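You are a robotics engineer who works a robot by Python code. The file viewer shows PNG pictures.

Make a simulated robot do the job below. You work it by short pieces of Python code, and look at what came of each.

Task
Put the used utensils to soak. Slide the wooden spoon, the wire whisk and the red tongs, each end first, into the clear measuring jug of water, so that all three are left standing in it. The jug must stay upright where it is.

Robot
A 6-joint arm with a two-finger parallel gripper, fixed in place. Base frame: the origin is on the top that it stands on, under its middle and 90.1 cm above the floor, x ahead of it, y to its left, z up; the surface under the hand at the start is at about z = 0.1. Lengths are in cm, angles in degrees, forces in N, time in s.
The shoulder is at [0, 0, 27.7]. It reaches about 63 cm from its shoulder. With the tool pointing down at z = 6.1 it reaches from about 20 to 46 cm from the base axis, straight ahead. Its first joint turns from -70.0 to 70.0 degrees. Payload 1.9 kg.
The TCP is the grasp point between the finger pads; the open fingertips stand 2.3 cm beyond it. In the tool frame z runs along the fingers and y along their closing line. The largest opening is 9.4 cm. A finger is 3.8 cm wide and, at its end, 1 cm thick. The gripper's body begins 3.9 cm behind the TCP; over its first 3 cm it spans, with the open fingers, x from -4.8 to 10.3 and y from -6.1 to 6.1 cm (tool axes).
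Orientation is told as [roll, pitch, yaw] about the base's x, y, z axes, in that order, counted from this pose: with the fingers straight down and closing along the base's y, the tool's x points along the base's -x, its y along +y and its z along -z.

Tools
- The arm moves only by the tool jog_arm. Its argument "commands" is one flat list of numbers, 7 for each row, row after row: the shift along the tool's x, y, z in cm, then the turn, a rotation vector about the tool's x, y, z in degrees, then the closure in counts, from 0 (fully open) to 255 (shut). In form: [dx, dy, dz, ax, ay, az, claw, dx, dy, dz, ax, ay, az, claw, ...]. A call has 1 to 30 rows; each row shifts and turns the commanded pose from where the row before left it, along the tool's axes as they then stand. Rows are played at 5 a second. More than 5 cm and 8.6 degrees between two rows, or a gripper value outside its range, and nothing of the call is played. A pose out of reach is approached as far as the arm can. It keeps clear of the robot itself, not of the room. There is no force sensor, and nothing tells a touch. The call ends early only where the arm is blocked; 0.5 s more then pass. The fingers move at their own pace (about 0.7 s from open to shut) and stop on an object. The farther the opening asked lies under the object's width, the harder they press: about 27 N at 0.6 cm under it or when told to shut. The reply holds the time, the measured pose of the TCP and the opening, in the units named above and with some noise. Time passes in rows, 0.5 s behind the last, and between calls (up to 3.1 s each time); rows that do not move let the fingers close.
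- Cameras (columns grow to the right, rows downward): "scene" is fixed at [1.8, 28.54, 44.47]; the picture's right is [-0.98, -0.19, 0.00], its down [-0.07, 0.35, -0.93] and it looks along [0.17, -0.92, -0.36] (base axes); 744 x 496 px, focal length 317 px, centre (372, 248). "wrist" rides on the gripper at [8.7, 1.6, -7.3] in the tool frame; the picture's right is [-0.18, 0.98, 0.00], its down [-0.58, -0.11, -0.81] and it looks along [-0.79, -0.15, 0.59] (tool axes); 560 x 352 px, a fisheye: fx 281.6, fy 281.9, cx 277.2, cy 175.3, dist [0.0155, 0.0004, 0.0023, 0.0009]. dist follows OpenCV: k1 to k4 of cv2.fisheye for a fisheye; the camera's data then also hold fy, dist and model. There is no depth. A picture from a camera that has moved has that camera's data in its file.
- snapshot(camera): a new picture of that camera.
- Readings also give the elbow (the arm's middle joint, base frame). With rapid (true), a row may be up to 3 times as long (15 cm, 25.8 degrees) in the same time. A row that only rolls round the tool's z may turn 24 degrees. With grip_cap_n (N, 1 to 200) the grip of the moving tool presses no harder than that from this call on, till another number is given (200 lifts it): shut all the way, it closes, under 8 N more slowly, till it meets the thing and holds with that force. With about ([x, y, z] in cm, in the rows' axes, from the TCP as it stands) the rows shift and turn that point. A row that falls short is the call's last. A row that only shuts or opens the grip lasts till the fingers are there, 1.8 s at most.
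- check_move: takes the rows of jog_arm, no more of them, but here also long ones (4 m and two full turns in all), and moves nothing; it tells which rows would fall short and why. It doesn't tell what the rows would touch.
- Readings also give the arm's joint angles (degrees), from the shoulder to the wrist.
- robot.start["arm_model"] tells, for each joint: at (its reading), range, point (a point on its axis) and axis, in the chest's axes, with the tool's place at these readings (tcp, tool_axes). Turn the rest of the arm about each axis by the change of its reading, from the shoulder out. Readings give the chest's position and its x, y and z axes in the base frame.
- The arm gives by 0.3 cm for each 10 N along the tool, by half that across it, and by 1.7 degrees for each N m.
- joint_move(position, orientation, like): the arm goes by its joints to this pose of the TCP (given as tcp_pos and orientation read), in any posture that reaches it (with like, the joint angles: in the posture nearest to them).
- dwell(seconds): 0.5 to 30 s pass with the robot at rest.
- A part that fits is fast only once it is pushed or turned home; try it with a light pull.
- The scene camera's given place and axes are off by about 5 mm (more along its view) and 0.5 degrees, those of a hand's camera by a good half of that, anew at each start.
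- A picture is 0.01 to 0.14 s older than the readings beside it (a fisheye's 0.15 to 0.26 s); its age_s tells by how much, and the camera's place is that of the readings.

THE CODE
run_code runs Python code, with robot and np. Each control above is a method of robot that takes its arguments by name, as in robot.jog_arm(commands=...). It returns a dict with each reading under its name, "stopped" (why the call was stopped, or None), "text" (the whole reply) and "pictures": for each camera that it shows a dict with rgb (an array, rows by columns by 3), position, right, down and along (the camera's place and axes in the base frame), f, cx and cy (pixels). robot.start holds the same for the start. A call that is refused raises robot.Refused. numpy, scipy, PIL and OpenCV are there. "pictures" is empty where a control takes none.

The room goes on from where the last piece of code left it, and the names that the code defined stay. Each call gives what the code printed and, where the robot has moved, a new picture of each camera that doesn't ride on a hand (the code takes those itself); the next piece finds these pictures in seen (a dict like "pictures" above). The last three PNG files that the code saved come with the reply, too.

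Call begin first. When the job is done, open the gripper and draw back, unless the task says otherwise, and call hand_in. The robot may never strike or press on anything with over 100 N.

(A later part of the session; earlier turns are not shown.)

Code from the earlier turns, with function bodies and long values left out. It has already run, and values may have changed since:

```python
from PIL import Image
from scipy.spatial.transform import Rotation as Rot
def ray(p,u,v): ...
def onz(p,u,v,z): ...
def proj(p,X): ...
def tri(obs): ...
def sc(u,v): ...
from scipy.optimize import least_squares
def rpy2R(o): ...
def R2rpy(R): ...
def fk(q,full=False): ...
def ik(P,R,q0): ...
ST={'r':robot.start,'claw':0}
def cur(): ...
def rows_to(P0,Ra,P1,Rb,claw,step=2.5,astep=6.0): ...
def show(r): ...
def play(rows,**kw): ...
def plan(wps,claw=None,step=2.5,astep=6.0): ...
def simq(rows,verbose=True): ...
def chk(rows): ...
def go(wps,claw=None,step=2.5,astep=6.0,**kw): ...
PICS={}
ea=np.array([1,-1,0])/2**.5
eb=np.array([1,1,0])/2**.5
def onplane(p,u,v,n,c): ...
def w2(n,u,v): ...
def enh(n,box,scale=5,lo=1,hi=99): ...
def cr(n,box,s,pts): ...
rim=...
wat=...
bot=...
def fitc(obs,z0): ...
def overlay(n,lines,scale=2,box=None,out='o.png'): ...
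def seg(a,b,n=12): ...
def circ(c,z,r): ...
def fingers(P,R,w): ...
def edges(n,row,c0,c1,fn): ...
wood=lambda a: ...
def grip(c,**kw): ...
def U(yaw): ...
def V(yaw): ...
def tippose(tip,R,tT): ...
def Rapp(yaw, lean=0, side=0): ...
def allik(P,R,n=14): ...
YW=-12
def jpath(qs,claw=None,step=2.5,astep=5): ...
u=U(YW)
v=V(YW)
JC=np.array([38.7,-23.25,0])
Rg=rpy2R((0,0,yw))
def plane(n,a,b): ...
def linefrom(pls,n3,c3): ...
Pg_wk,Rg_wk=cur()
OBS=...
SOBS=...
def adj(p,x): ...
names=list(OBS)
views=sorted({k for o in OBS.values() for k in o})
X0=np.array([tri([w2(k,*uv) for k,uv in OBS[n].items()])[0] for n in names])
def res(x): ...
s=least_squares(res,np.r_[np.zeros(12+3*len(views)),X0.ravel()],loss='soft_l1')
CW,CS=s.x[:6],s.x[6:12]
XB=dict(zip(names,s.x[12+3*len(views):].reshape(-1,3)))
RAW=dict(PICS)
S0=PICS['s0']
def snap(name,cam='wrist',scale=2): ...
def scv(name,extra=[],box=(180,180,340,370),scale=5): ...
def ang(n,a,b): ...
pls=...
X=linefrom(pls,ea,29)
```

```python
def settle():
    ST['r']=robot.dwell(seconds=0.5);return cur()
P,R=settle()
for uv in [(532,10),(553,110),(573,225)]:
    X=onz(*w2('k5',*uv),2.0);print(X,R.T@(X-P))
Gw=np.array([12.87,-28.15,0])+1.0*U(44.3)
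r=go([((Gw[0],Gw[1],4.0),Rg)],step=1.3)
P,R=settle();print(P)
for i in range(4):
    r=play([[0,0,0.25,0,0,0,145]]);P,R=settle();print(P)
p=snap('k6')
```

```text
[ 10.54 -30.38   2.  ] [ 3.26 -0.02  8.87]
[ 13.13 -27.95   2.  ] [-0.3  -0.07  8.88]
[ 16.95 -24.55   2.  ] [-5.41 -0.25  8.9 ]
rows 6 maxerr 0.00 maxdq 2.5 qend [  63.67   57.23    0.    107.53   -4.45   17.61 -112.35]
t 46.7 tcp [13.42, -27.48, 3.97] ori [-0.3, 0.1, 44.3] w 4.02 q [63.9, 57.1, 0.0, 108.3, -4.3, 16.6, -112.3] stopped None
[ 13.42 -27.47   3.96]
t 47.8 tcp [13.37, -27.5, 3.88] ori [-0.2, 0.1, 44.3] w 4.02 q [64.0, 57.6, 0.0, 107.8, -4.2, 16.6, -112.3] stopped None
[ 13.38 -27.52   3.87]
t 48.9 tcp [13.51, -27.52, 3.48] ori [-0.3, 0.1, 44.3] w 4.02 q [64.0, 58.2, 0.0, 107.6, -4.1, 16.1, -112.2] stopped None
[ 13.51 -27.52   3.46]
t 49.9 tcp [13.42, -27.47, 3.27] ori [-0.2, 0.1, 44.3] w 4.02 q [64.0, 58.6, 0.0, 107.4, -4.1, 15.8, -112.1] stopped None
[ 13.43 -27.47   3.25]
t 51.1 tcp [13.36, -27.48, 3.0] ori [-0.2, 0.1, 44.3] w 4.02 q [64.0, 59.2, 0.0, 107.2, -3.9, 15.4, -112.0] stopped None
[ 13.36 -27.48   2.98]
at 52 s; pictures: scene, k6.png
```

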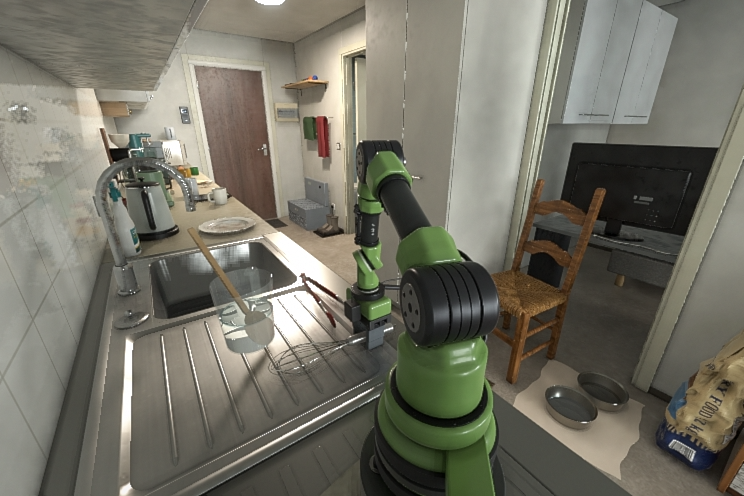

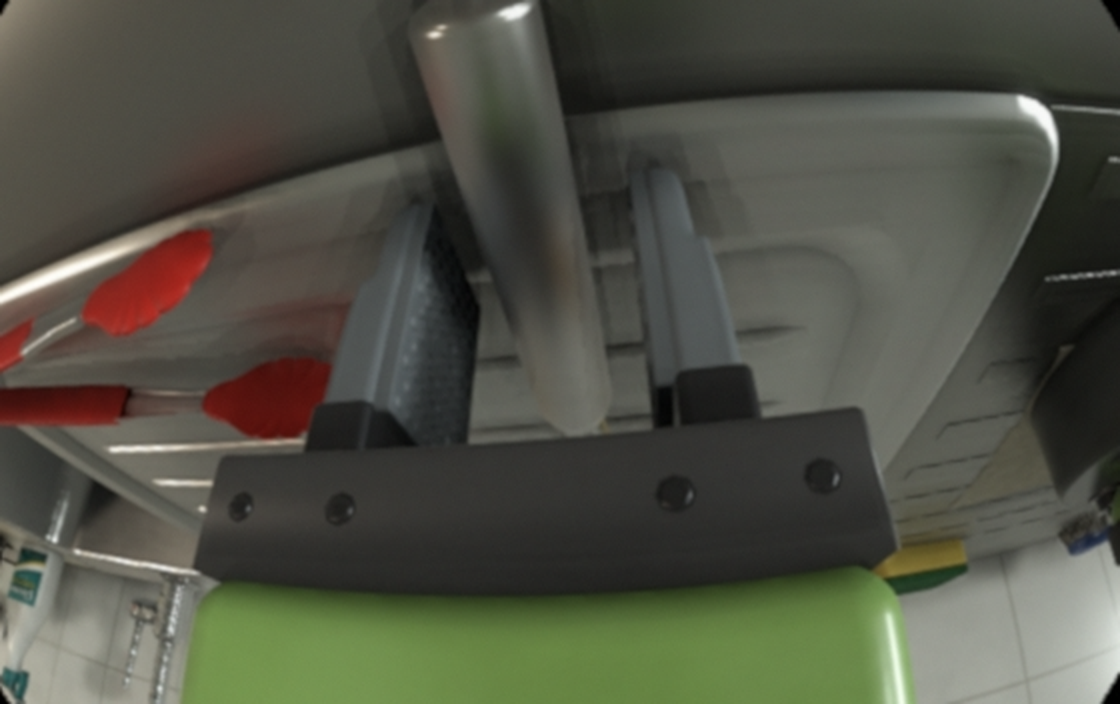

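```python
r=play([[0,0,0.2,0,0,0,145]]);P,R=settle();print(P)
r=grip(255);Pg_wk,Rg_wk=settle();show(ST['r'])
p=snap('k7')
r=go([((Pg_wk[0],Pg_wk[1],Pg_wk[2]+2.0),Rg_wk)],step=0.5)
p=snap('k8')
scv('s6',[],box=(240,260,420,400),scale=6)
```

```text
t 52.2 tcp [13.34, -27.46, 2.95] ori [-0.2, 0.1, 44.2] w 4.02 q [63.9, 59.4, 0.0, 107.1, -4.0, 15.3, -111.8] stopped None
[ 13.34 -27.46   2.94]
t 53.2 tcp [13.3, -27.44, 2.94] ori [0.1, 0.2, 44.6] w 1.95 q [63.9, 59.5, 0.0, 107.0, -4.7, 15.6, -111.6] stopped None
t 53.7 tcp [13.32, -27.45, 2.94] ori [0.0, 0.2, 44.7] w 1.95 q [63.9, 59.5, 0.0, 107.0, -4.7, 15.6, -111.7] stopped None
rows 4 maxerr 0.00 maxdq 1.2 qend [  64.01   55.18    0.    108.66   -5.38   18.61 -112.72]
t 55.0 tcp [13.41, -27.46, 4.78] ori [-0.1, 0.2, 44.7] w 1.95 q [63.8, 55.6, 0.0, 108.4, -5.2, 18.3, -112.5] stopped None
at 55 s; pictures: scene, k7.png, k8.png, s6.png
```

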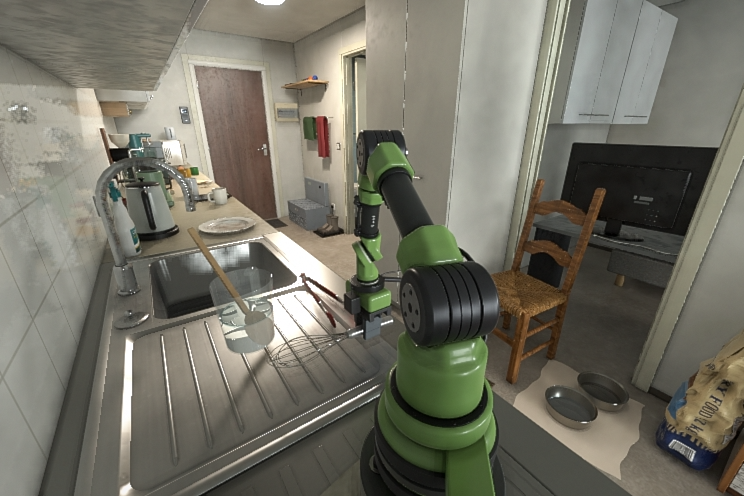

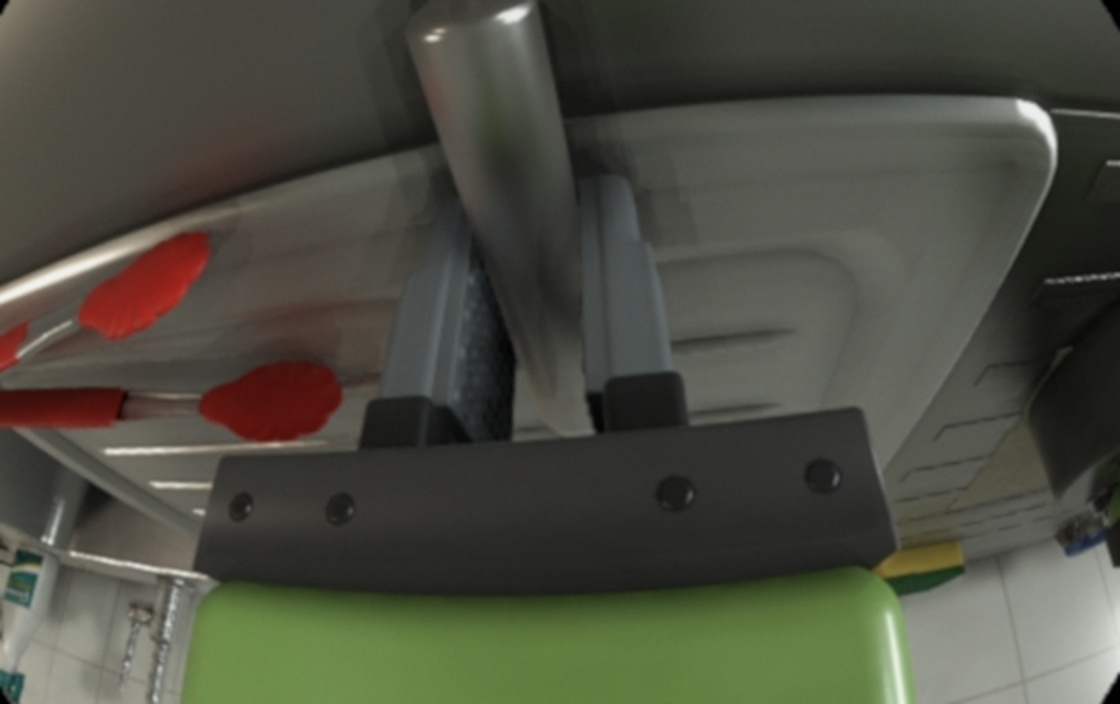

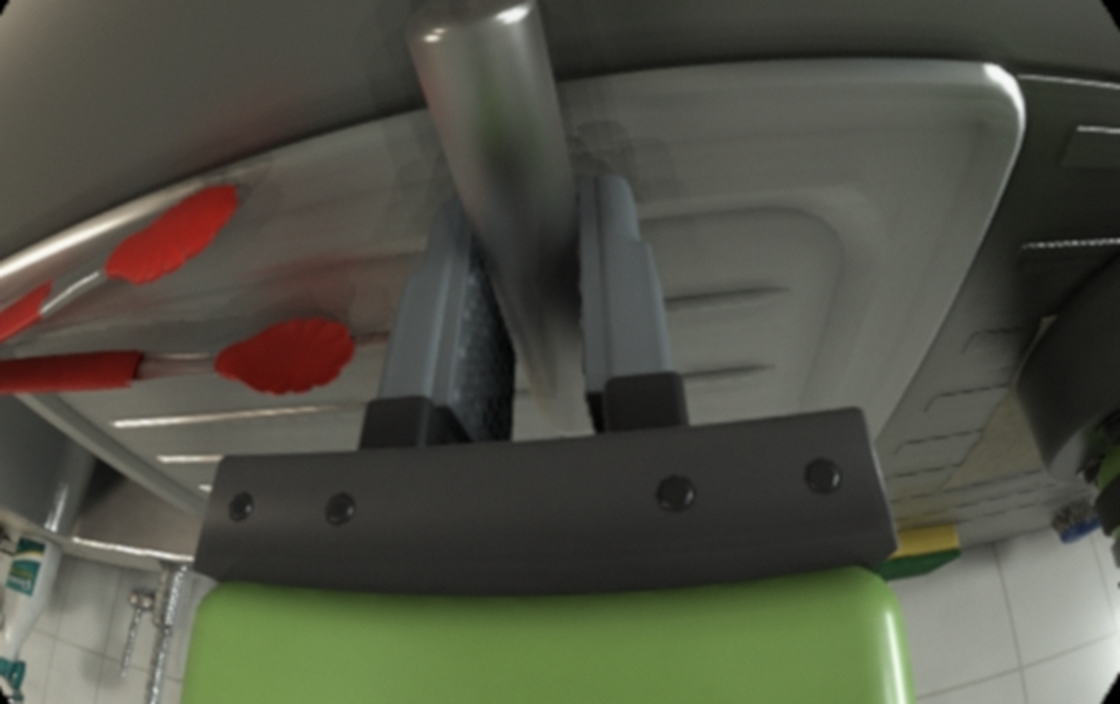

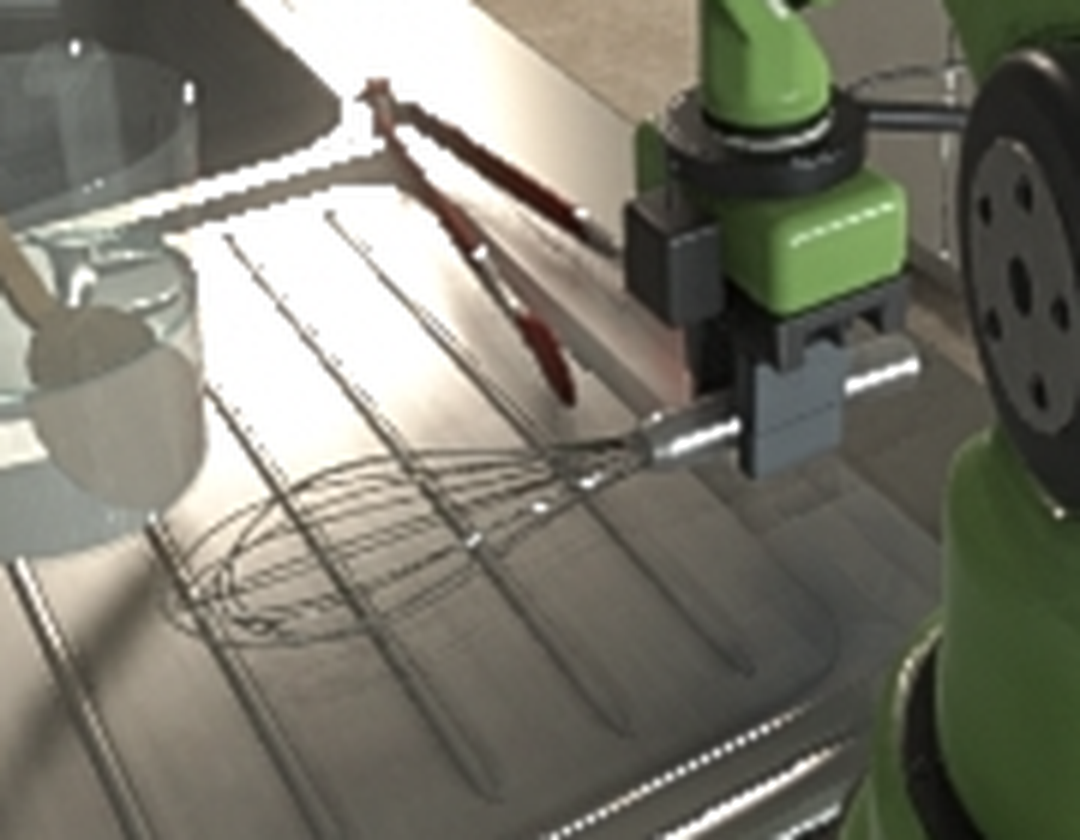

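```python
P,R=settle()
def intool(n,u_,v_,box,s,P,R):
    X=onplane(PICS[n],box[0]+(u_+.5)/s-.5,box[1]+(v_+.5)/s-.5,R[:,1],R[:,1]@P);return R.T@(X-P)
for uv in [(168,605),(195,600),(645,447),(912,357)]: print(intool('s6',*uv,(240,260),6,P,R))
wk_tipT=np.array([-21.3,0,-0.4])
q0=np.array(ST['r']['joint angles'])
Pt,Rt=tippose(JC-8*u+[0,0,20],Rapp(YW,4),wk_tipT)
qs=allik(Pt,Rt);print(Pt,qs);qt=[q for q in qs if q[5]<0][0]
qa=ik(P+[0,0,8],R,q0)[0];q1=np.array([58,10,0,120,-10,-10,-108.])
rows,poses=jpath([q0,qa,q1,qt],step=2.2,astep=4.5)
for q,P_,R_ in poses[::2]:
    T=P_+R_@wk_tipT;B=P_+R_@(wk_tipT+[4,0,0]);print(q,P_,'tip',T,'ball',B,'%.1f'%np.linalg.norm((B-JC)[:2]))
```

```text
[-20.94  -0.    -0.55]
[-20.16  -0.    -0.36]
[-4.72 -0.    0.45]
[6.78 0.   1.09]
[ 32.72 -21.98  41.22] [array([  48.4 ,   10.49,    0.  ,  116.36,  -39.79,  -54.62, -124.89]), array([ 48.44,  10.49,   0.  , 116.35, 111.19,  54.64,  26.19])]
[  63.83   51.21    0.    108.96   -6.29   22.75 -113.85] [ 13.53 -27.65   7.02] tip [ 28.65 -12.65   7.34] ball [ 25.81 -15.47   7.35] 15.1
[  63.88   42.6     0.    110.06   -8.42   31.51 -116.3 ] [ 13.48 -27.6   11.45] tip [ 28.61 -12.61  11.77] ball [ 25.77 -15.42  11.78] 15.1
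[  63.45   37.69    0.    111.11   -9.15   30.89 -116.37] [ 13.95 -28.29  13.89] tip [ 28.7  -12.92  13.52] ball [ 25.93 -15.81  13.67] 14.8
[  62.57   33.2     0.    112.56   -9.29   24.26 -115.02] [ 15.08 -29.77  16.3 ] tip [ 29.09 -13.82  14.49] ball [ 26.45 -16.8   14.9 ] 13.8
[  61.68   28.71    0.    114.     -9.42   17.63 -113.66] [ 16.25 -30.97  19.01] tip [ 29.58 -14.68  15.71] ball [ 27.06 -17.71  16.4 ] 12.9
[  60.8    24.22    0.    115.44   -9.56   11.   -112.3 ] [ 17.43 -31.85  22.  ] tip [ 30.15 -15.46  17.18] ball [ 27.74 -18.5   18.15] 11.9
[  59.92   19.73    0.    116.88   -9.7     4.37 -110.94] [ 18.56 -32.36  25.22] tip [ 30.78 -16.1   18.91] ball [ 28.46 -19.11  20.15] 11.0
[  59.03   15.24    0.    118.32   -9.84   -2.26 -109.58] [ 19.61 -32.48  28.62] tip [ 31.44 -16.54  20.87] ball [ 29.19 -19.49  22.37] 10.2
[  58.15   10.75    0.    119.76   -9.98   -8.89 -108.23] [ 20.54 -32.17  32.15] tip [ 32.08 -16.75  23.03] ball [ 29.88 -19.6   24.78] 9.6
[  57.47   10.03    0.    119.8   -11.64  -12.45 -108.93] [ 21.38 -32.05  33.34] tip [ 31.85 -16.72  22.88] ball [ 29.84 -19.55  24.88] 9.6
[  56.42   10.08    0.    119.4   -14.91  -17.36 -110.79] [ 22.83 -31.8   34.52] tip [ 31.21 -16.81  21.92] ball [ 29.59 -19.57  24.32] 9.8
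[  55.36   10.13    0.    119.    -18.19  -22.27 -112.65] [ 24.32 -31.3   35.68] tip [ 30.64 -17.12  21.09] ball [ 29.41 -19.73  23.86] 9.9
[  54.3    10.19    0.    118.6   -21.47  -27.18 -114.5 ] [ 25.82 -30.53  36.79] tip [ 30.18 -17.6   20.43] ball [ 29.31 -19.98  23.52] 9.9
[  53.25   10.24    0.    118.2   -24.74  -32.09 -116.36] [ 27.29 -29.51  37.83] tip [ 29.87 -18.24  19.94] ball [ 29.33 -20.31  23.32] 9.8
[  52.19   10.29    0.    117.8   -28.02  -36.99 -118.22] [ 28.7  -28.24  38.78] tip [ 29.73 -18.97  19.63] ball [ 29.47 -20.67  23.24] 9.6
[  51.14   10.35    0.    117.4   -31.3   -41.9  -120.08] [ 30.01 -26.75  39.62] tip [ 29.78 -19.74  19.5 ] ball [ 29.76 -21.02  23.29] 9.2
[  50.08   10.4     0.    117.    -34.57  -46.81 -121.94] [ 31.19 -25.04  40.35] tip [ 30.04 -20.51  19.56] ball [ 30.18 -21.34  23.47] 8.7
[  49.02   10.46    0.    116.6   -37.85  -51.72 -123.79] [ 32.21 -23.16  40.94] tip [ 30.5  -21.22  19.79] ball [ 30.75 -21.57  23.77] 8.1
[  48.4    10.49    0.    116.36  -39.79  -54.62 -124.89] [ 32.72 -21.98  41.22] tip [ 30.87 -21.59  20.  ] ball [ 31.15 -21.64  23.99] 7.7
at 55 s; pictures: scene
```

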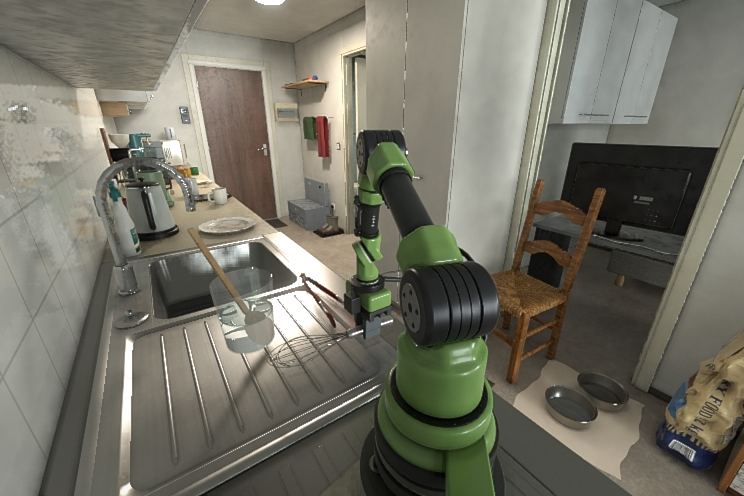

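```python
n1=[i for i,x in enumerate(poses) if np.abs(x[0]-q1).max()<1e-6][0]+1
r=play(rows[:n1])
if abs(r['joint angles'][5]-q1[5])<5 and r['width']>1.5:
    rows,poses=jpath([np.array(r['joint angles']),qt],step=2.2,astep=4.5);r=play(rows)
P,R=settle()
p=snap('m1')
scv('s7',[(np.array([P+R@wk_tipT]),'red')],box=(190,100,330,290),scale=6)
```

```text
t 59.6 tcp [20.6, -32.14, 32.7] ori [-54.3, 26.5, 51.8] w 1.95 q [58.1, 10.1, 0.0, 120.0, -9.0, -10.0, -108.7] stopped None
t 64.0 tcp [32.72, -21.88, 41.25] ori [-0.9, 85.9, 167.0] w 1.95 q [48.3, 10.3, 0.0, 116.6, -39.6, -54.5, -125.0] stopped None
at 65 s; pictures: scene, m1.png, s7.png
```

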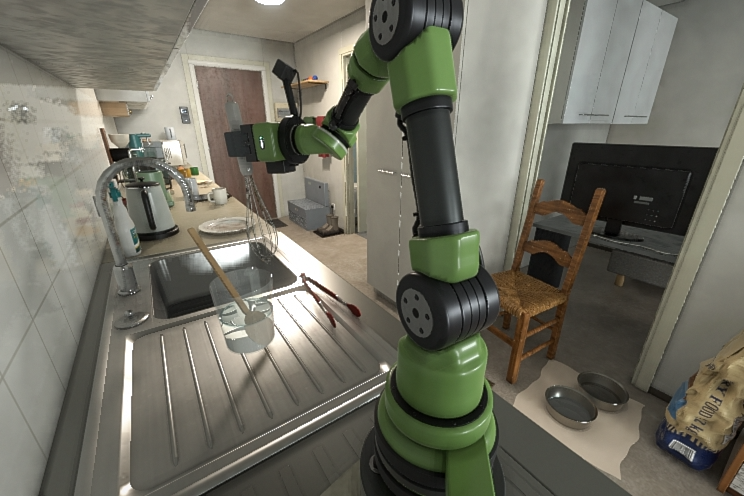

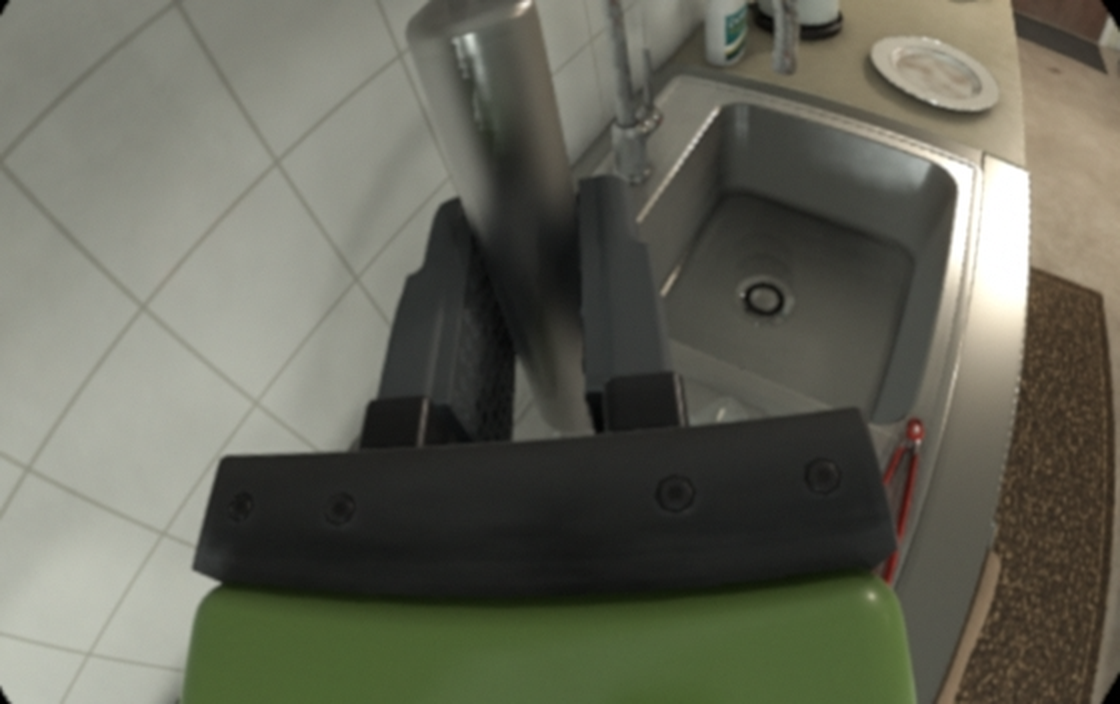

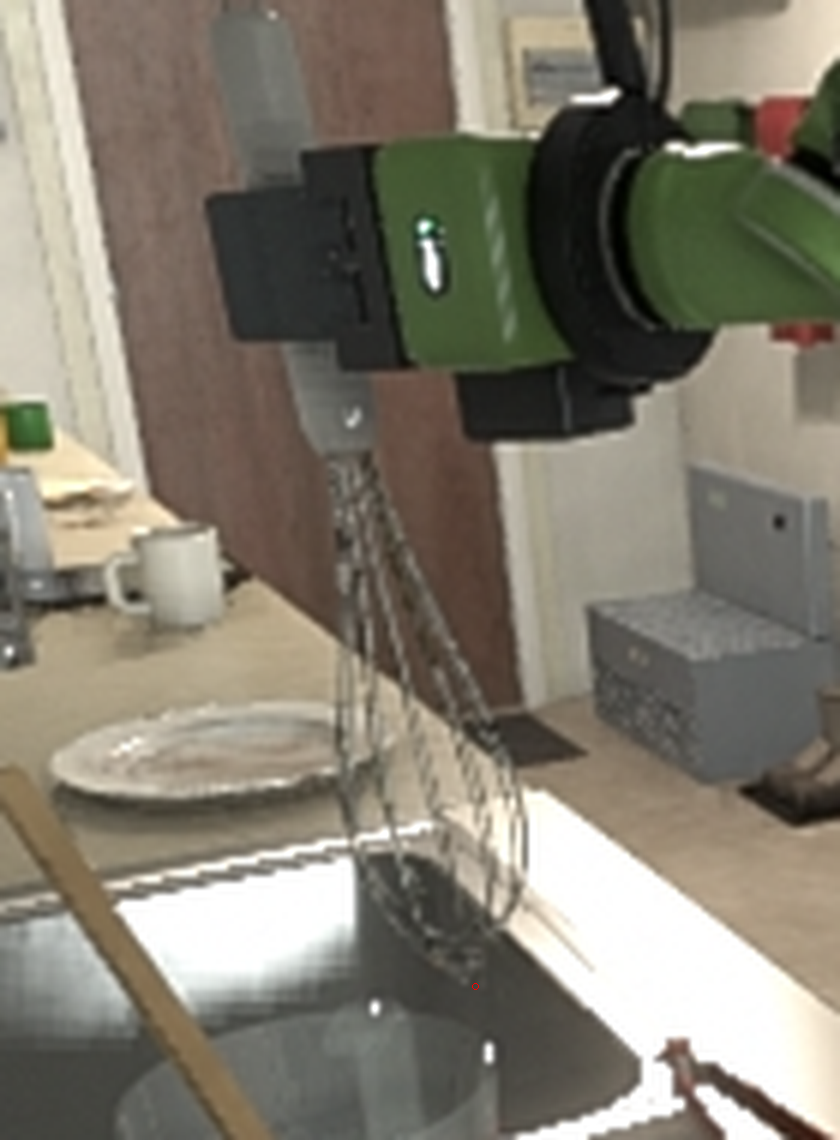

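```python
def cp(n,u_,v_,box,s): return (PICS[n],box[0]+(u_+.5)/s-.5,box[1]+(v_+.5)/s-.5)
for a,b in [((350,850),(524,808)),((337,740),(495,705)),((372,900),(528,865)),((340,620),(440,598))]:
    o,d1=ray(*cp('s7',*a,(190,100),6));_,d2=ray(*cp('s7',*b,(190,100),6))
    c=intool('s7',(a[0]+b[0])/2,(a[1]+b[1])/2,(190,100),6,P,R);print(c,np.arccos(d1@d2)*np.linalg.norm(P+R@c-o))
for uv in [(470,985),(350,455),(250,15)]: print(intool('s7',*uv,(190,100),6,P,R))
def remap(obs): 
    out=[]
    for p_,a,b in obs:
        k=[k for k in RAW if RAW[k] is p_][0];out.append((PICS[k],a,b))
    return out
Jx=('j1',(230,90),7)
rim2=remap(rim)+cr(*Jx,[(300,160),(560,112),(700,165),(800,260),(862,460),(830,600),(160,310),(105,440)])
wat2=remap(wat)+cr(*Jx,[(560,320),(245,590),(803,590),(520,862),(320,410),(720,395),(320,780)])
bot2=remap(bot)+cr(*Jx,[(560,440),(312,660),(765,640),(400,480),(690,490)])
RIM=fitc(rim2,14);WAT=fitc(wat2,7);BOT=fitc(bot2,0.5)
```

```text
[-16.14  -0.    -0.02] 5.214788634361898
[-12.8    0.     0.05] 4.635307948504295
[-17.86   0.    -0.15] 4.702693782256565
[-9.37  0.    0.25] 2.9125936987092333
[-21.27  -0.    -0.21]
[-4.92 -0.    0.69]
[ 6.66 -0.    1.35]
[ 38.79 -23.36  14.7    5.97] [ 0.28  0.04 -0.07 -0.14  0.18  0.08 -0.01  0.12 -0.11 -0.    0.16  0.26  0.19  0.3   0.17 -0.3  -0.05 -0.12 -0.24 -0.35  0.05  0.34  0.27 -0.25
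 -0.41 -0.08  0.16  0.35  0.25  0.11 -0.17 -0.22 -0.24 -0.23 -0.13 -0.05 -0.21  0.07]
[ 38.94 -23.38   6.98   5.31] [-0.17 -0.05  0.12 -0.37  0.31  0.06  0.04 -0.19  0.17 -0.11  0.32 -0.29 -0.17  0.22 -0.12  0.32 -0.2  -0.22 -0.1   0.12  0.12 -0.06 -0.31 -0.08
  0.08  0.1   0.34 -0.05 -0.08  0.26]
[ 38.76 -23.27   1.     5.12] [ 0.08  0.13 -0.12  0.26 -0.37  0.22 -0.06  0.38 -0.36  0.3  -0.19 -0.05 -0.12  0.13  0.16 -0.42  0.1  -0.02 -0.02 -0.02 -0.15  0.17 -0.03]
at 65 s; pictures: none, as the robot has not moved
```

```python
JC=np.array([38.8,-23.3,0]);wk_tipT=np.array([-21.3,0,-0.25])
def J(a,b,z): return JC+a*u+b*v+np.array([0,0,z])
def toJ(X): return np.array([(X-JC)@u,(X-JC)@v,X[2]])
def wk(a,b,z,lean,side): return tippose(J(a,b,z),Rapp(YW,lean-3.2,side),wk_tipT)
wps=[wk(0,2.2,18,2,0),wk(0,2.7,12,2,-6),wk(-0.3,3.2,7,4,-12),wk(-1,3.1,3.5,8,-12),wk(-2.2,2.8,1.5,20,-12),wk(-3,2.6,1.4,30,-16)]
o=simq(plan(wps,step=1,astep=2))
for x in o[::5]: print(x[0],x[3])
r=go(wps[:1],step=1.5,astep=3);settle()
r=go(wps[1:3],step=0.8,astep=2);P,R=settle();print(toJ(P+R@wk_tipT))
scv('s8',[(np.array([P+R@wk_tipT]),'red')],box=(170,170,320,370),scale=5)
```

```text
rows 36 maxerr 0.00 maxdq 6.2 qend [  41.19   59.      0.     74.14  -61.68  -40.46 -101.35]
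[  46.55   11.87    0.    115.91  -36.49  -54.59 -127.5 ] [ 33.62 -21.75  40.97]
[  39.09   20.49    0.    110.77  -22.46  -56.51 -137.71] [ 38.16 -21.21  39.58]
[  39.49   27.97    0.    111.64  -15.83  -65.67 -137.6 ] [ 38.86 -22.07  35.81]
[  41.59   36.04    0.    111.8   -12.91  -74.13 -134.17] [ 38.73 -23.38  31.4 ]
[  43.19   44.32    0.    108.89  -13.12  -77.59 -131.09] [ 38.97 -24.61  26.93]
[  42.31   49.66    0.    102.29  -19.41  -68.45 -131.97] [ 40.56 -25.05  23.29]
[  40.99   53.45    0.     90.13  -35.3   -51.12 -125.23] [ 43.   -25.85  21.07]
[  41.19   59.      0.     74.14  -61.68  -40.46 -101.35] [ 44.94 -27.27  19.57]
rows 5 maxerr 0.00 maxdq 4.2 qend [  37.78   22.31    0.    109.37  -20.08  -57.02 -139.25]
t 66.0 tcp [39.01, -21.21, 39.34] ori [175.5, 88.8, -16.8] w 1.95 q [37.8, 22.1, 0.0, 109.4, -20.1, -56.8, -139.4] stopped None
rows 16 maxerr 0.00 maxdq 2.1 qend [  43.25   42.92    0.    109.61  -12.7   -78.03 -130.69]
t 70.3 tcp [38.81, -24.43, 27.76] ori [-85.9, 78.4, 82.2] w 1.95 q [43.2, 43.0, 0.0, 109.4, -12.8, -77.8, -131.0] stopped None
[-0.33  3.18  6.92]
at 71 s; pictures: scene, s8.png
```

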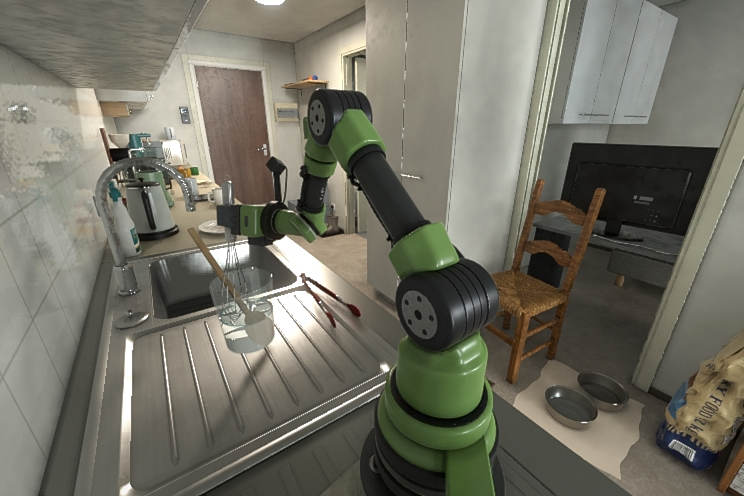

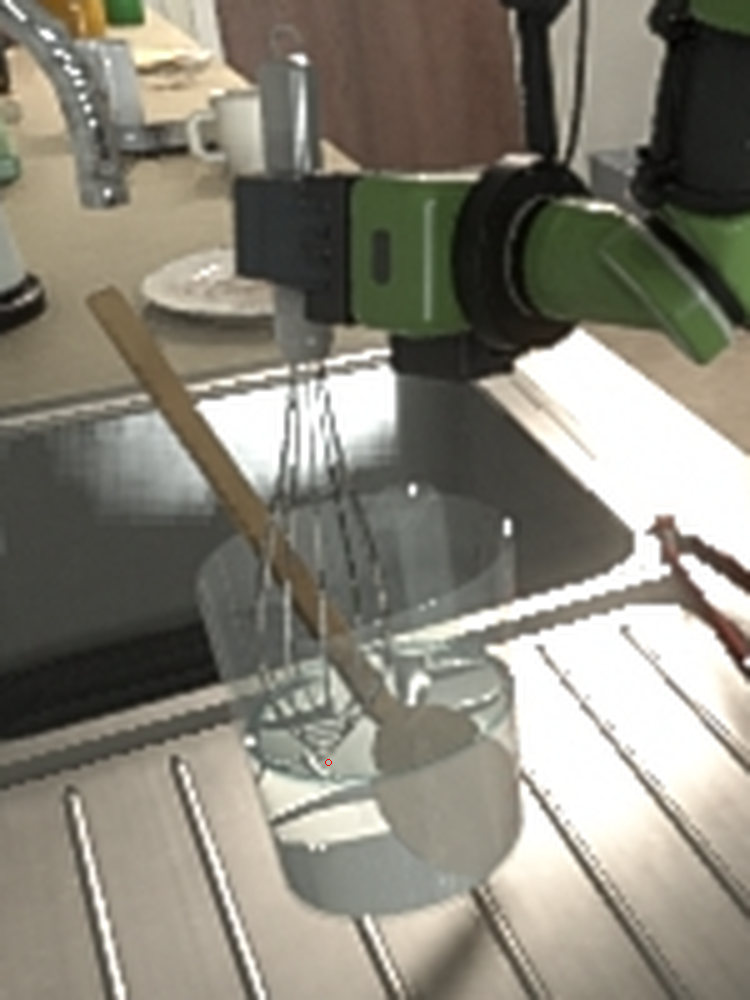

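```python
def jugdiff(n,ref='s0',out='d.png'):
    b=(195,255,290,365)
    A_=PICS[ref]['rgb'][b[1]:b[3],b[0]:b[2]].astype(float).mean(2);B_=PICS[n]['rgb'][b[1]:b[3],b[0]:b[2]].astype(float).mean(2)
    im=np.stack([A_,B_,B_],-1).astype(np.uint8);Image.fromarray(im).resize((95*7,110*7),Image.BICUBIC).save(out)
r=go([wk(-0.6,3.15,5.2,6,-12)],step=0.4,astep=1);settle()
scv('s9',[],box=(170,170,320,370),scale=5)
r=go([wk(-0.9,3.1,3.5,8,-12)],step=0.4,astep=1);P,R=settle();print(toJ(P+R@wk_tipT))
scv('s10',[(np.array([P+R@wk_tipT]),'red')],box=(170,170,320,370),scale=5)
jugdiff('s10','s8')
```

```text
rows 5 maxerr 0.00 maxdq 0.6 qend [  43.07   45.85    0.    107.95  -13.53  -77.05 -131.5 ]
t 72.3 tcp [39.18, -24.83, 25.99] ori [-78.0, 77.3, 90.7] w 1.95 q [43.3, 46.0, 0.0, 107.6, -14.2, -77.2, -130.7] stopped None
rows 5 maxerr 0.00 maxdq 0.7 qend [  42.87   48.66    0.    106.06  -14.52  -75.7  -132.22]
t 74.4 tcp [39.63, -24.65, 24.43] ori [-69.1, 76.9, 99.3] w 1.95 q [42.7, 48.6, 0.0, 106.1, -14.3, -75.8, -132.1] stopped None
[-0.9   3.32  3.69]
at 75 s; pictures: scene, s9.png, s10.png, d.png
```

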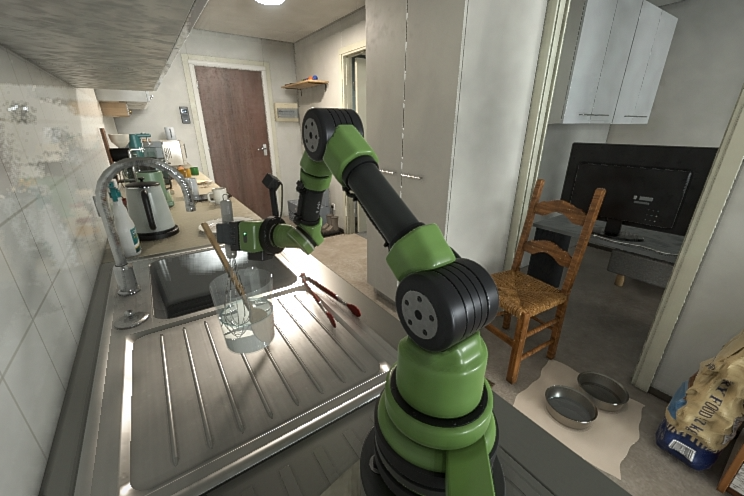

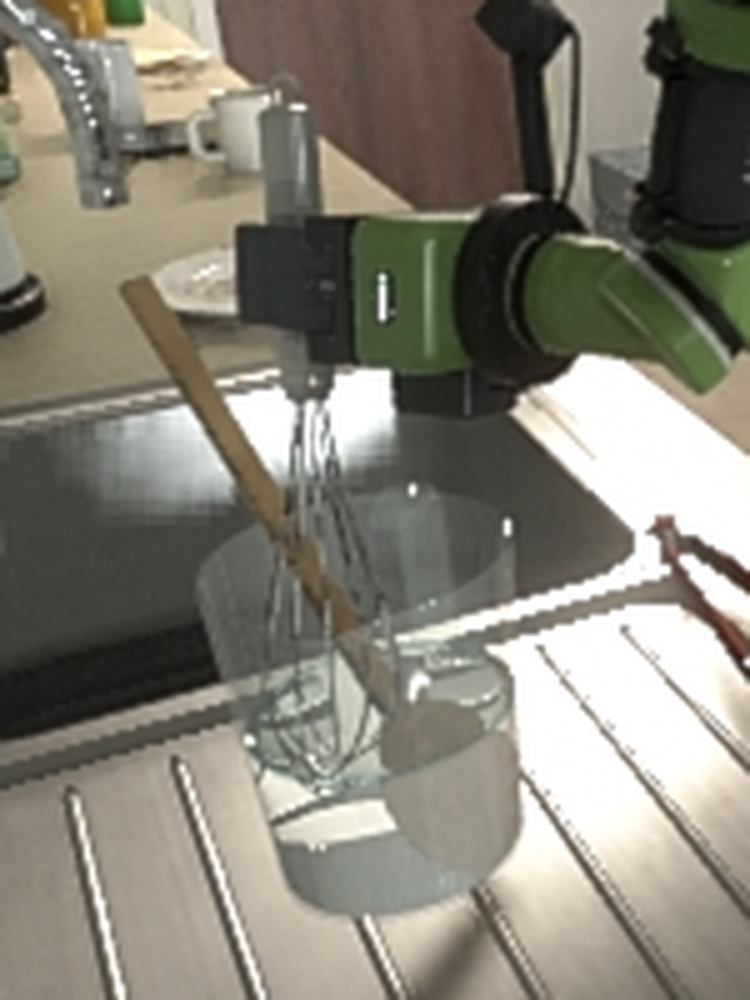

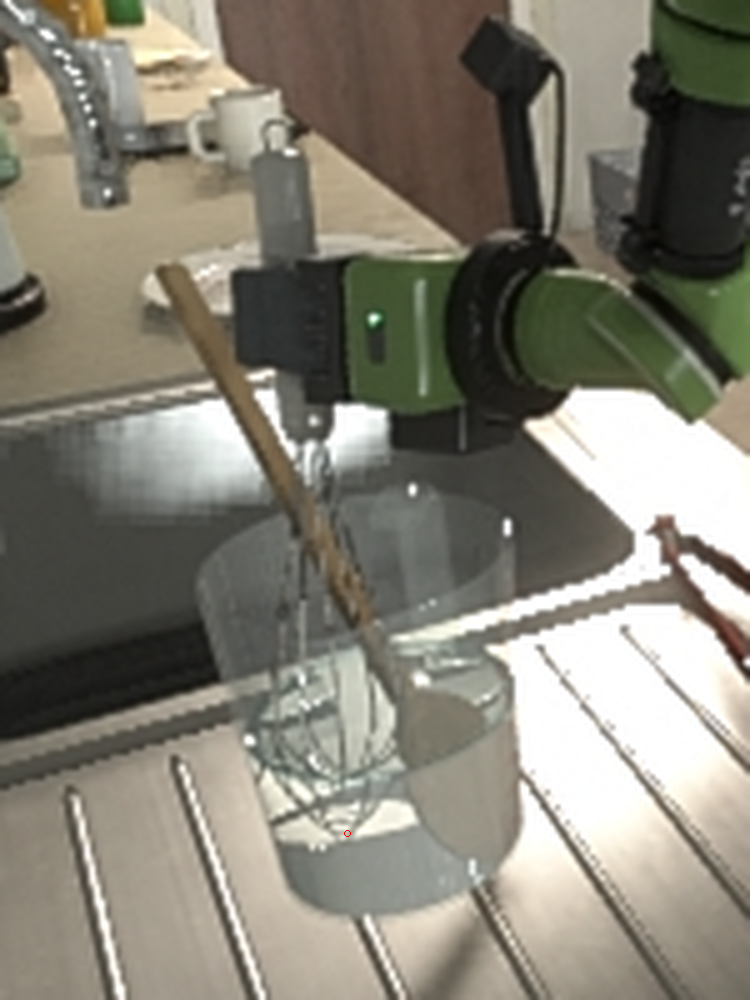

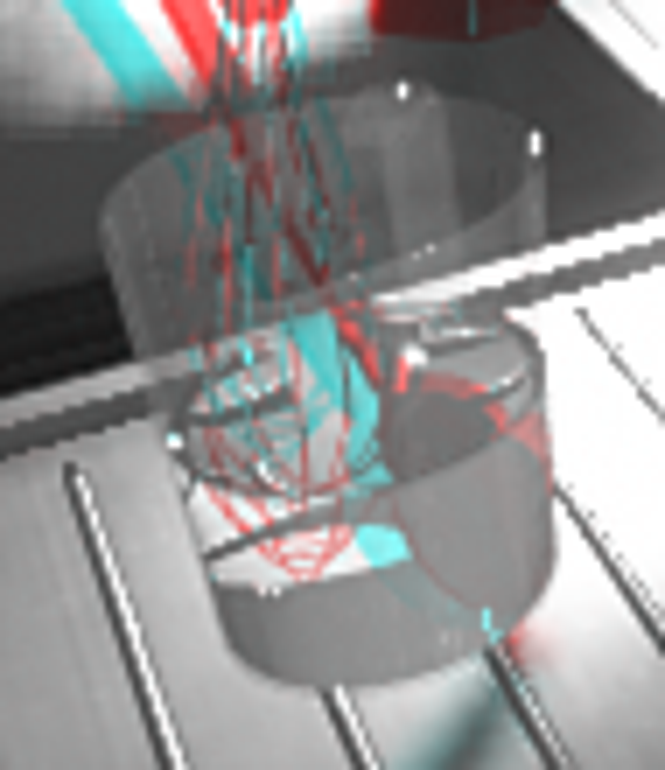

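```python
prof=np.array([(0,0),(0.4,.8),(1,1.3),(2,1.9),(3.4,2.35),(5.2,2.6),(7,2.55),(8.5,2.3),(12,1.45),(16.3,.7),(17,1.0),(20,1.0),(27.9,1.0)])
def wclear(P,R):
    T=P+R@wk_tipT;ax=R@np.array([np.cos(np.radians(3.2)),0,np.sin(np.radians(3.2))]);e1=R[:,1];e2=np.cross(ax,e1)
    ss=np.arange(0,22,.25);rr=np.interp(ss,*prof.T);t=np.linspace(0,2*np.pi,36)
    X=(T+ss[:,None,None]*ax+rr[:,None,None]*(np.cos(t)[None,:,None]*e1+np.sin(t)[None,:,None]*e2)).reshape(-1,3)
    X=X[X[:,2]<14.7];c=4.85+(X[:,2]-1)*.95/13.7-np.linalg.norm((X-JC)[:,:2],axis=1)
    return 'low %.2f rim %.2f zmin %.2f'%(c[X[:,2]<11].min(),c[X[:,2]>13].min(),X[:,2].min())
print(wclear(P,R))
for a in [(-1.2,2.7,2.2,13,-10),(-1.6,2.4,1.5,18,-8),(-2.2,2.2,1.4,24,-7),(-2.5,2.1,1.4,28,-6),(-2.3,2.2,1.4,26,-8)]:
    print(a,wclear(*wk(*a)),toJ(wk(*a)[0]))
```

```text
low 0.37 rim 2.18 zmin 3.69
(-1.2, 2.7, 2.2, 13, -10) low 0.73 rim 2.55 zmin 2.20 [ 2.67 -0.94 22.83]
(-1.6, 2.4, 1.5, 18, -8) low 0.82 rim 1.93 zmin 1.50 [ 4.08 -0.46 21.83]
(-2.2, 2.2, 1.4, 24, -7) low 0.82 rim 1.01 zmin 1.40 [ 5.6  -0.22 21.08]
(-2.5, 2.1, 1.4, 28, -6) low 0.79 rim 0.22 zmin 1.38 [ 6.66  0.09 20.53]
(-2.3, 2.2, 1.4, 26, -8) low 0.85 rim 0.60 zmin 1.39 [ 6.18 -0.52 20.75]
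at 75 s; pictures: none, as the robot has not moved
```

```python
r=go([wk(-1.2,3.0,2.2,13,-11),wk(-1.6,2.9,1.6,18,-10)],step=0.4,astep=1);P,R=settle();print(toJ(P+R@wk_tipT),wclear(P,R))
scv('s11',[(np.array([P+R@wk_tipT]),'red')],box=(170,170,320,370),scale=5)
jugdiff('s11','s8')
```

```text
rows 12 maxerr 0.00 maxdq 1.6 qend [  39.67   51.71    0.     95.61  -25.63  -56.6  -133.26]
t 77.8 tcp [42.63, -24.79, 21.77] ori [-34.4, 72.2, 134.5] w 1.95 q [39.5, 52.0, 0.0, 95.5, -25.0, -56.4, -133.7] stopped None
[-1.61  2.92  1.57] low 0.45 rim 1.96 zmin 1.57
at 78 s; pictures: scene, s11.png, d.png
```

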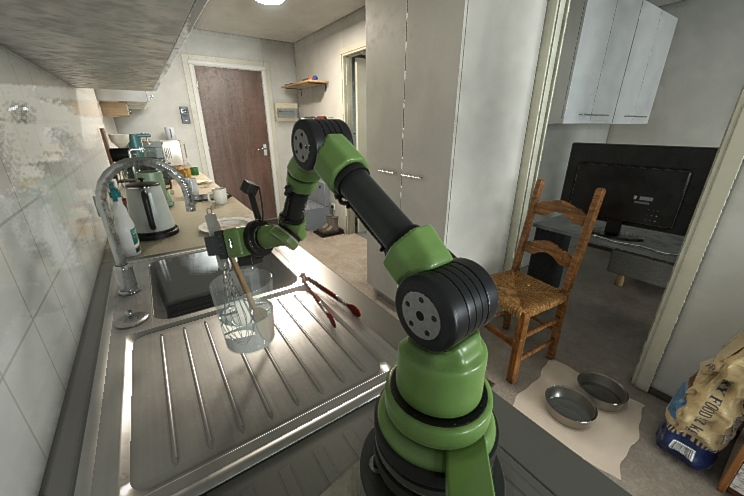

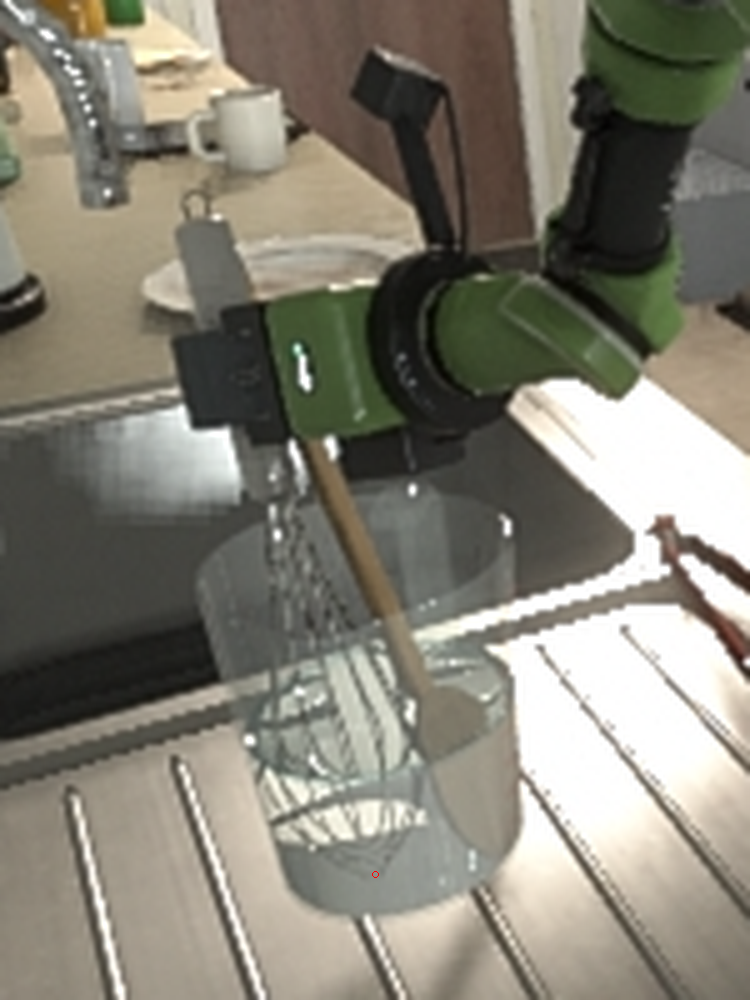

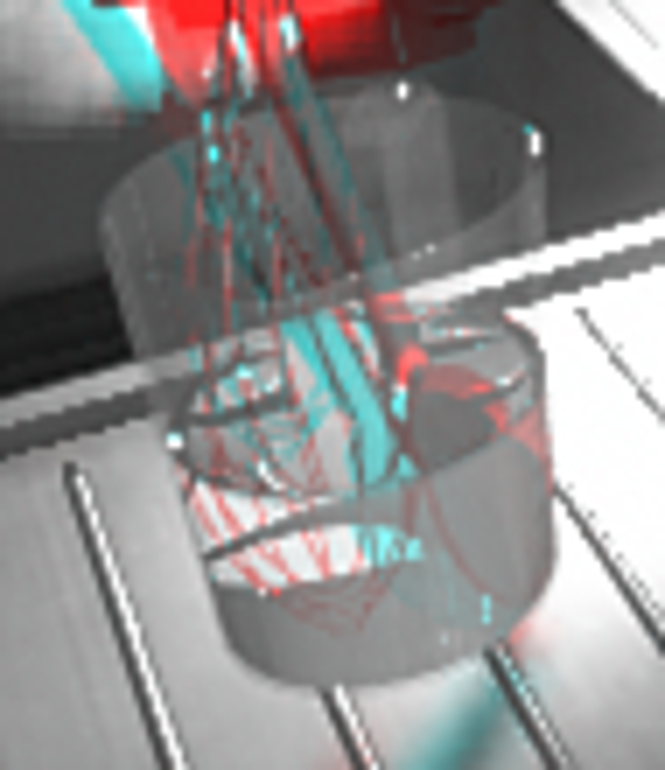

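```python
p=snap('m2')
a=(-2.45,2.55,1.3,27,-9);print(wclear(*wk(*a)))
r=go([wk(*a)],step=0.4,astep=0.9);P,R=settle();print(toJ(P+R@wk_tipT),wclear(P,R))
p=snap('m3')
scv('s12',[(np.array([P+R@wk_tipT]),'red')],box=(170,170,320,370),scale=5)
```

```text
low 0.52 rim 0.43 zmin 1.28
rows 11 maxerr 0.00 maxdq 2.2 qend [  37.61   54.46    0.     84.15  -43.21  -39.78 -124.53]
t 81.0 tcp [45.0, -25.06, 20.35] ori [-21.6, 64.5, 148.8] w 1.95 q [37.8, 54.8, 0.0, 83.4, -44.6, -39.8, -123.3] stopped None
[-2.44  2.58  1.23] low 0.49 rim 0.34 zmin 1.21
at 81 s; pictures: scene, m2.png, m3.png, s12.png
```

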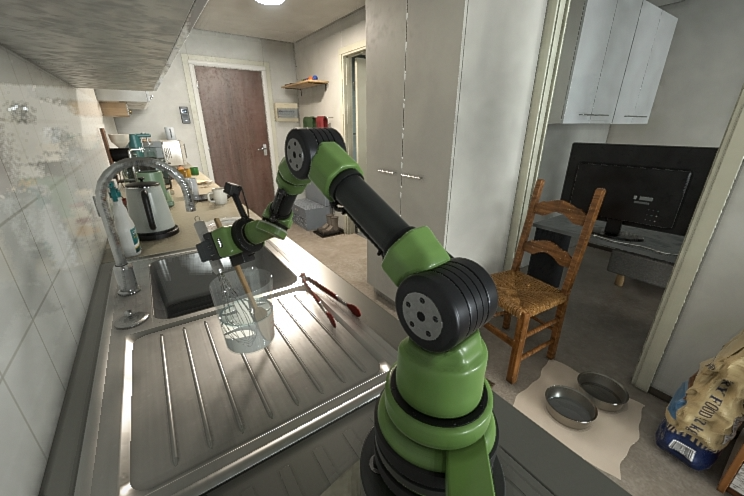

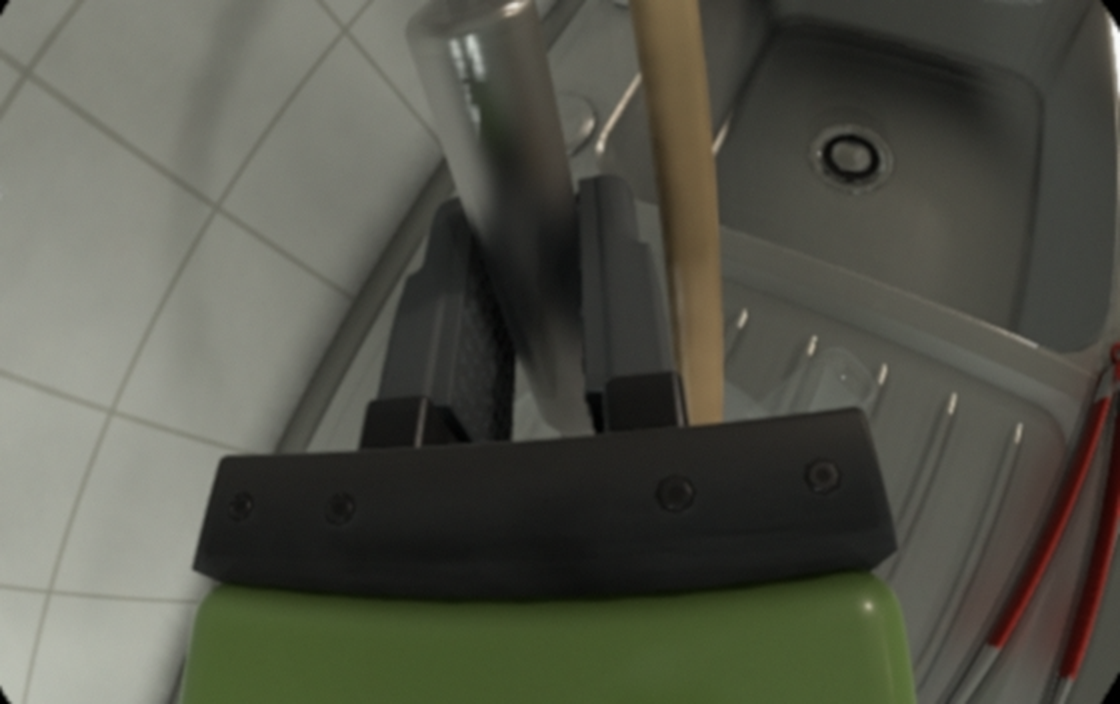

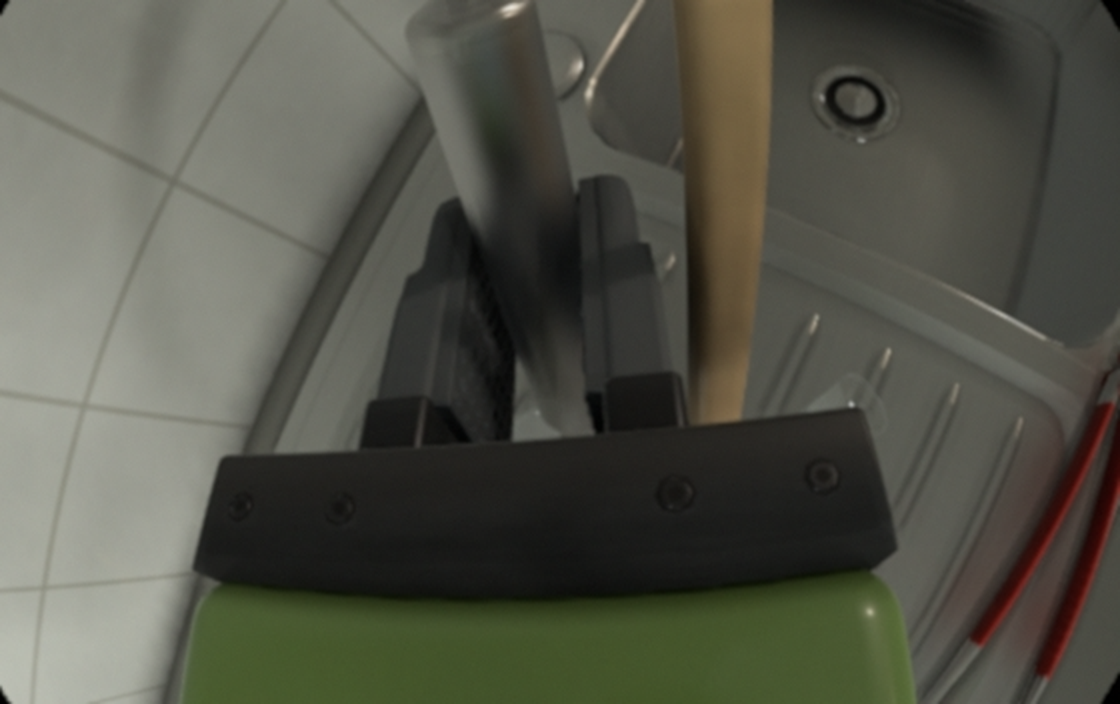

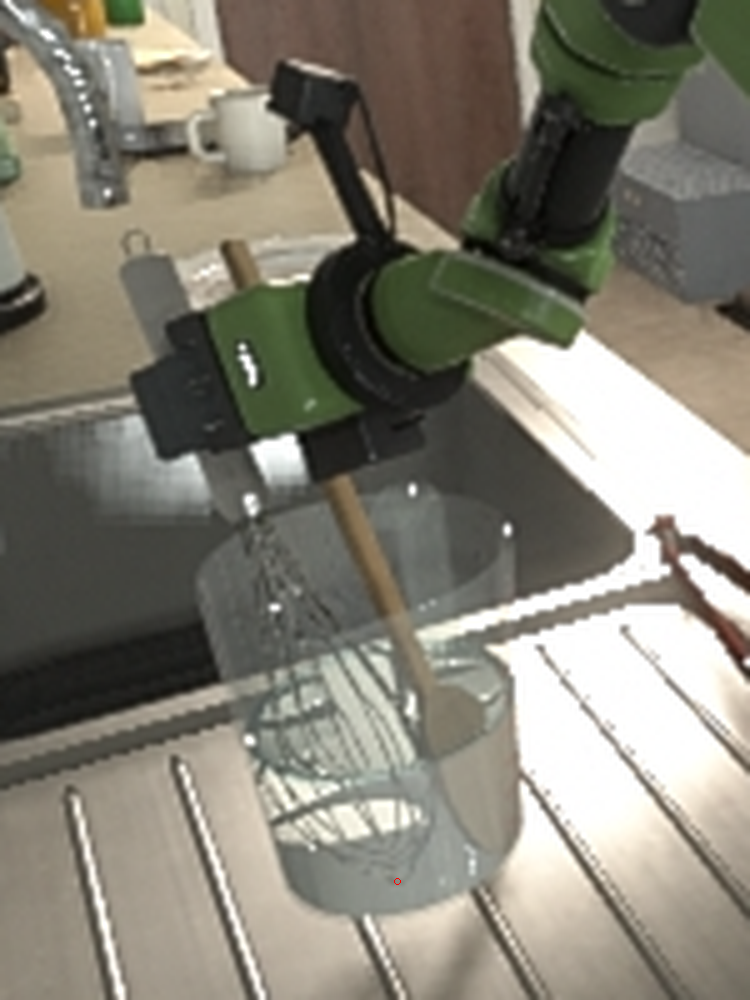

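```python
r=grip(182);ST['r']=robot.dwell(seconds=1.0);P,R=cur()
p=snap('m4')
r=go([(P-6*R[:,2],R)],step=0.7)
p=snap('m5')
scv('s13',[],box=(170,170,320,370),scale=5)
```

```text
t 82.0 tcp [45.02, -25.05, 20.36] ori [-21.6, 64.5, 148.8] w 2.65 q [37.8, 54.8, 0.0, 83.4, -44.7, -39.7, -123.3] stopped None
rows 9 maxerr 0.00 maxdq 2.6 qend [  42.42   43.55    0.    101.71  -40.88  -47.4  -127.77]
t 85.3 tcp [39.64, -24.37, 22.85] ori [-21.6, 64.5, 148.7] w 2.65 q [42.6, 43.6, 0.0, 101.2, -41.5, -47.2, -127.2] stopped None
at 85 s; pictures: scene, m4.png, m5.png, s13.png
```

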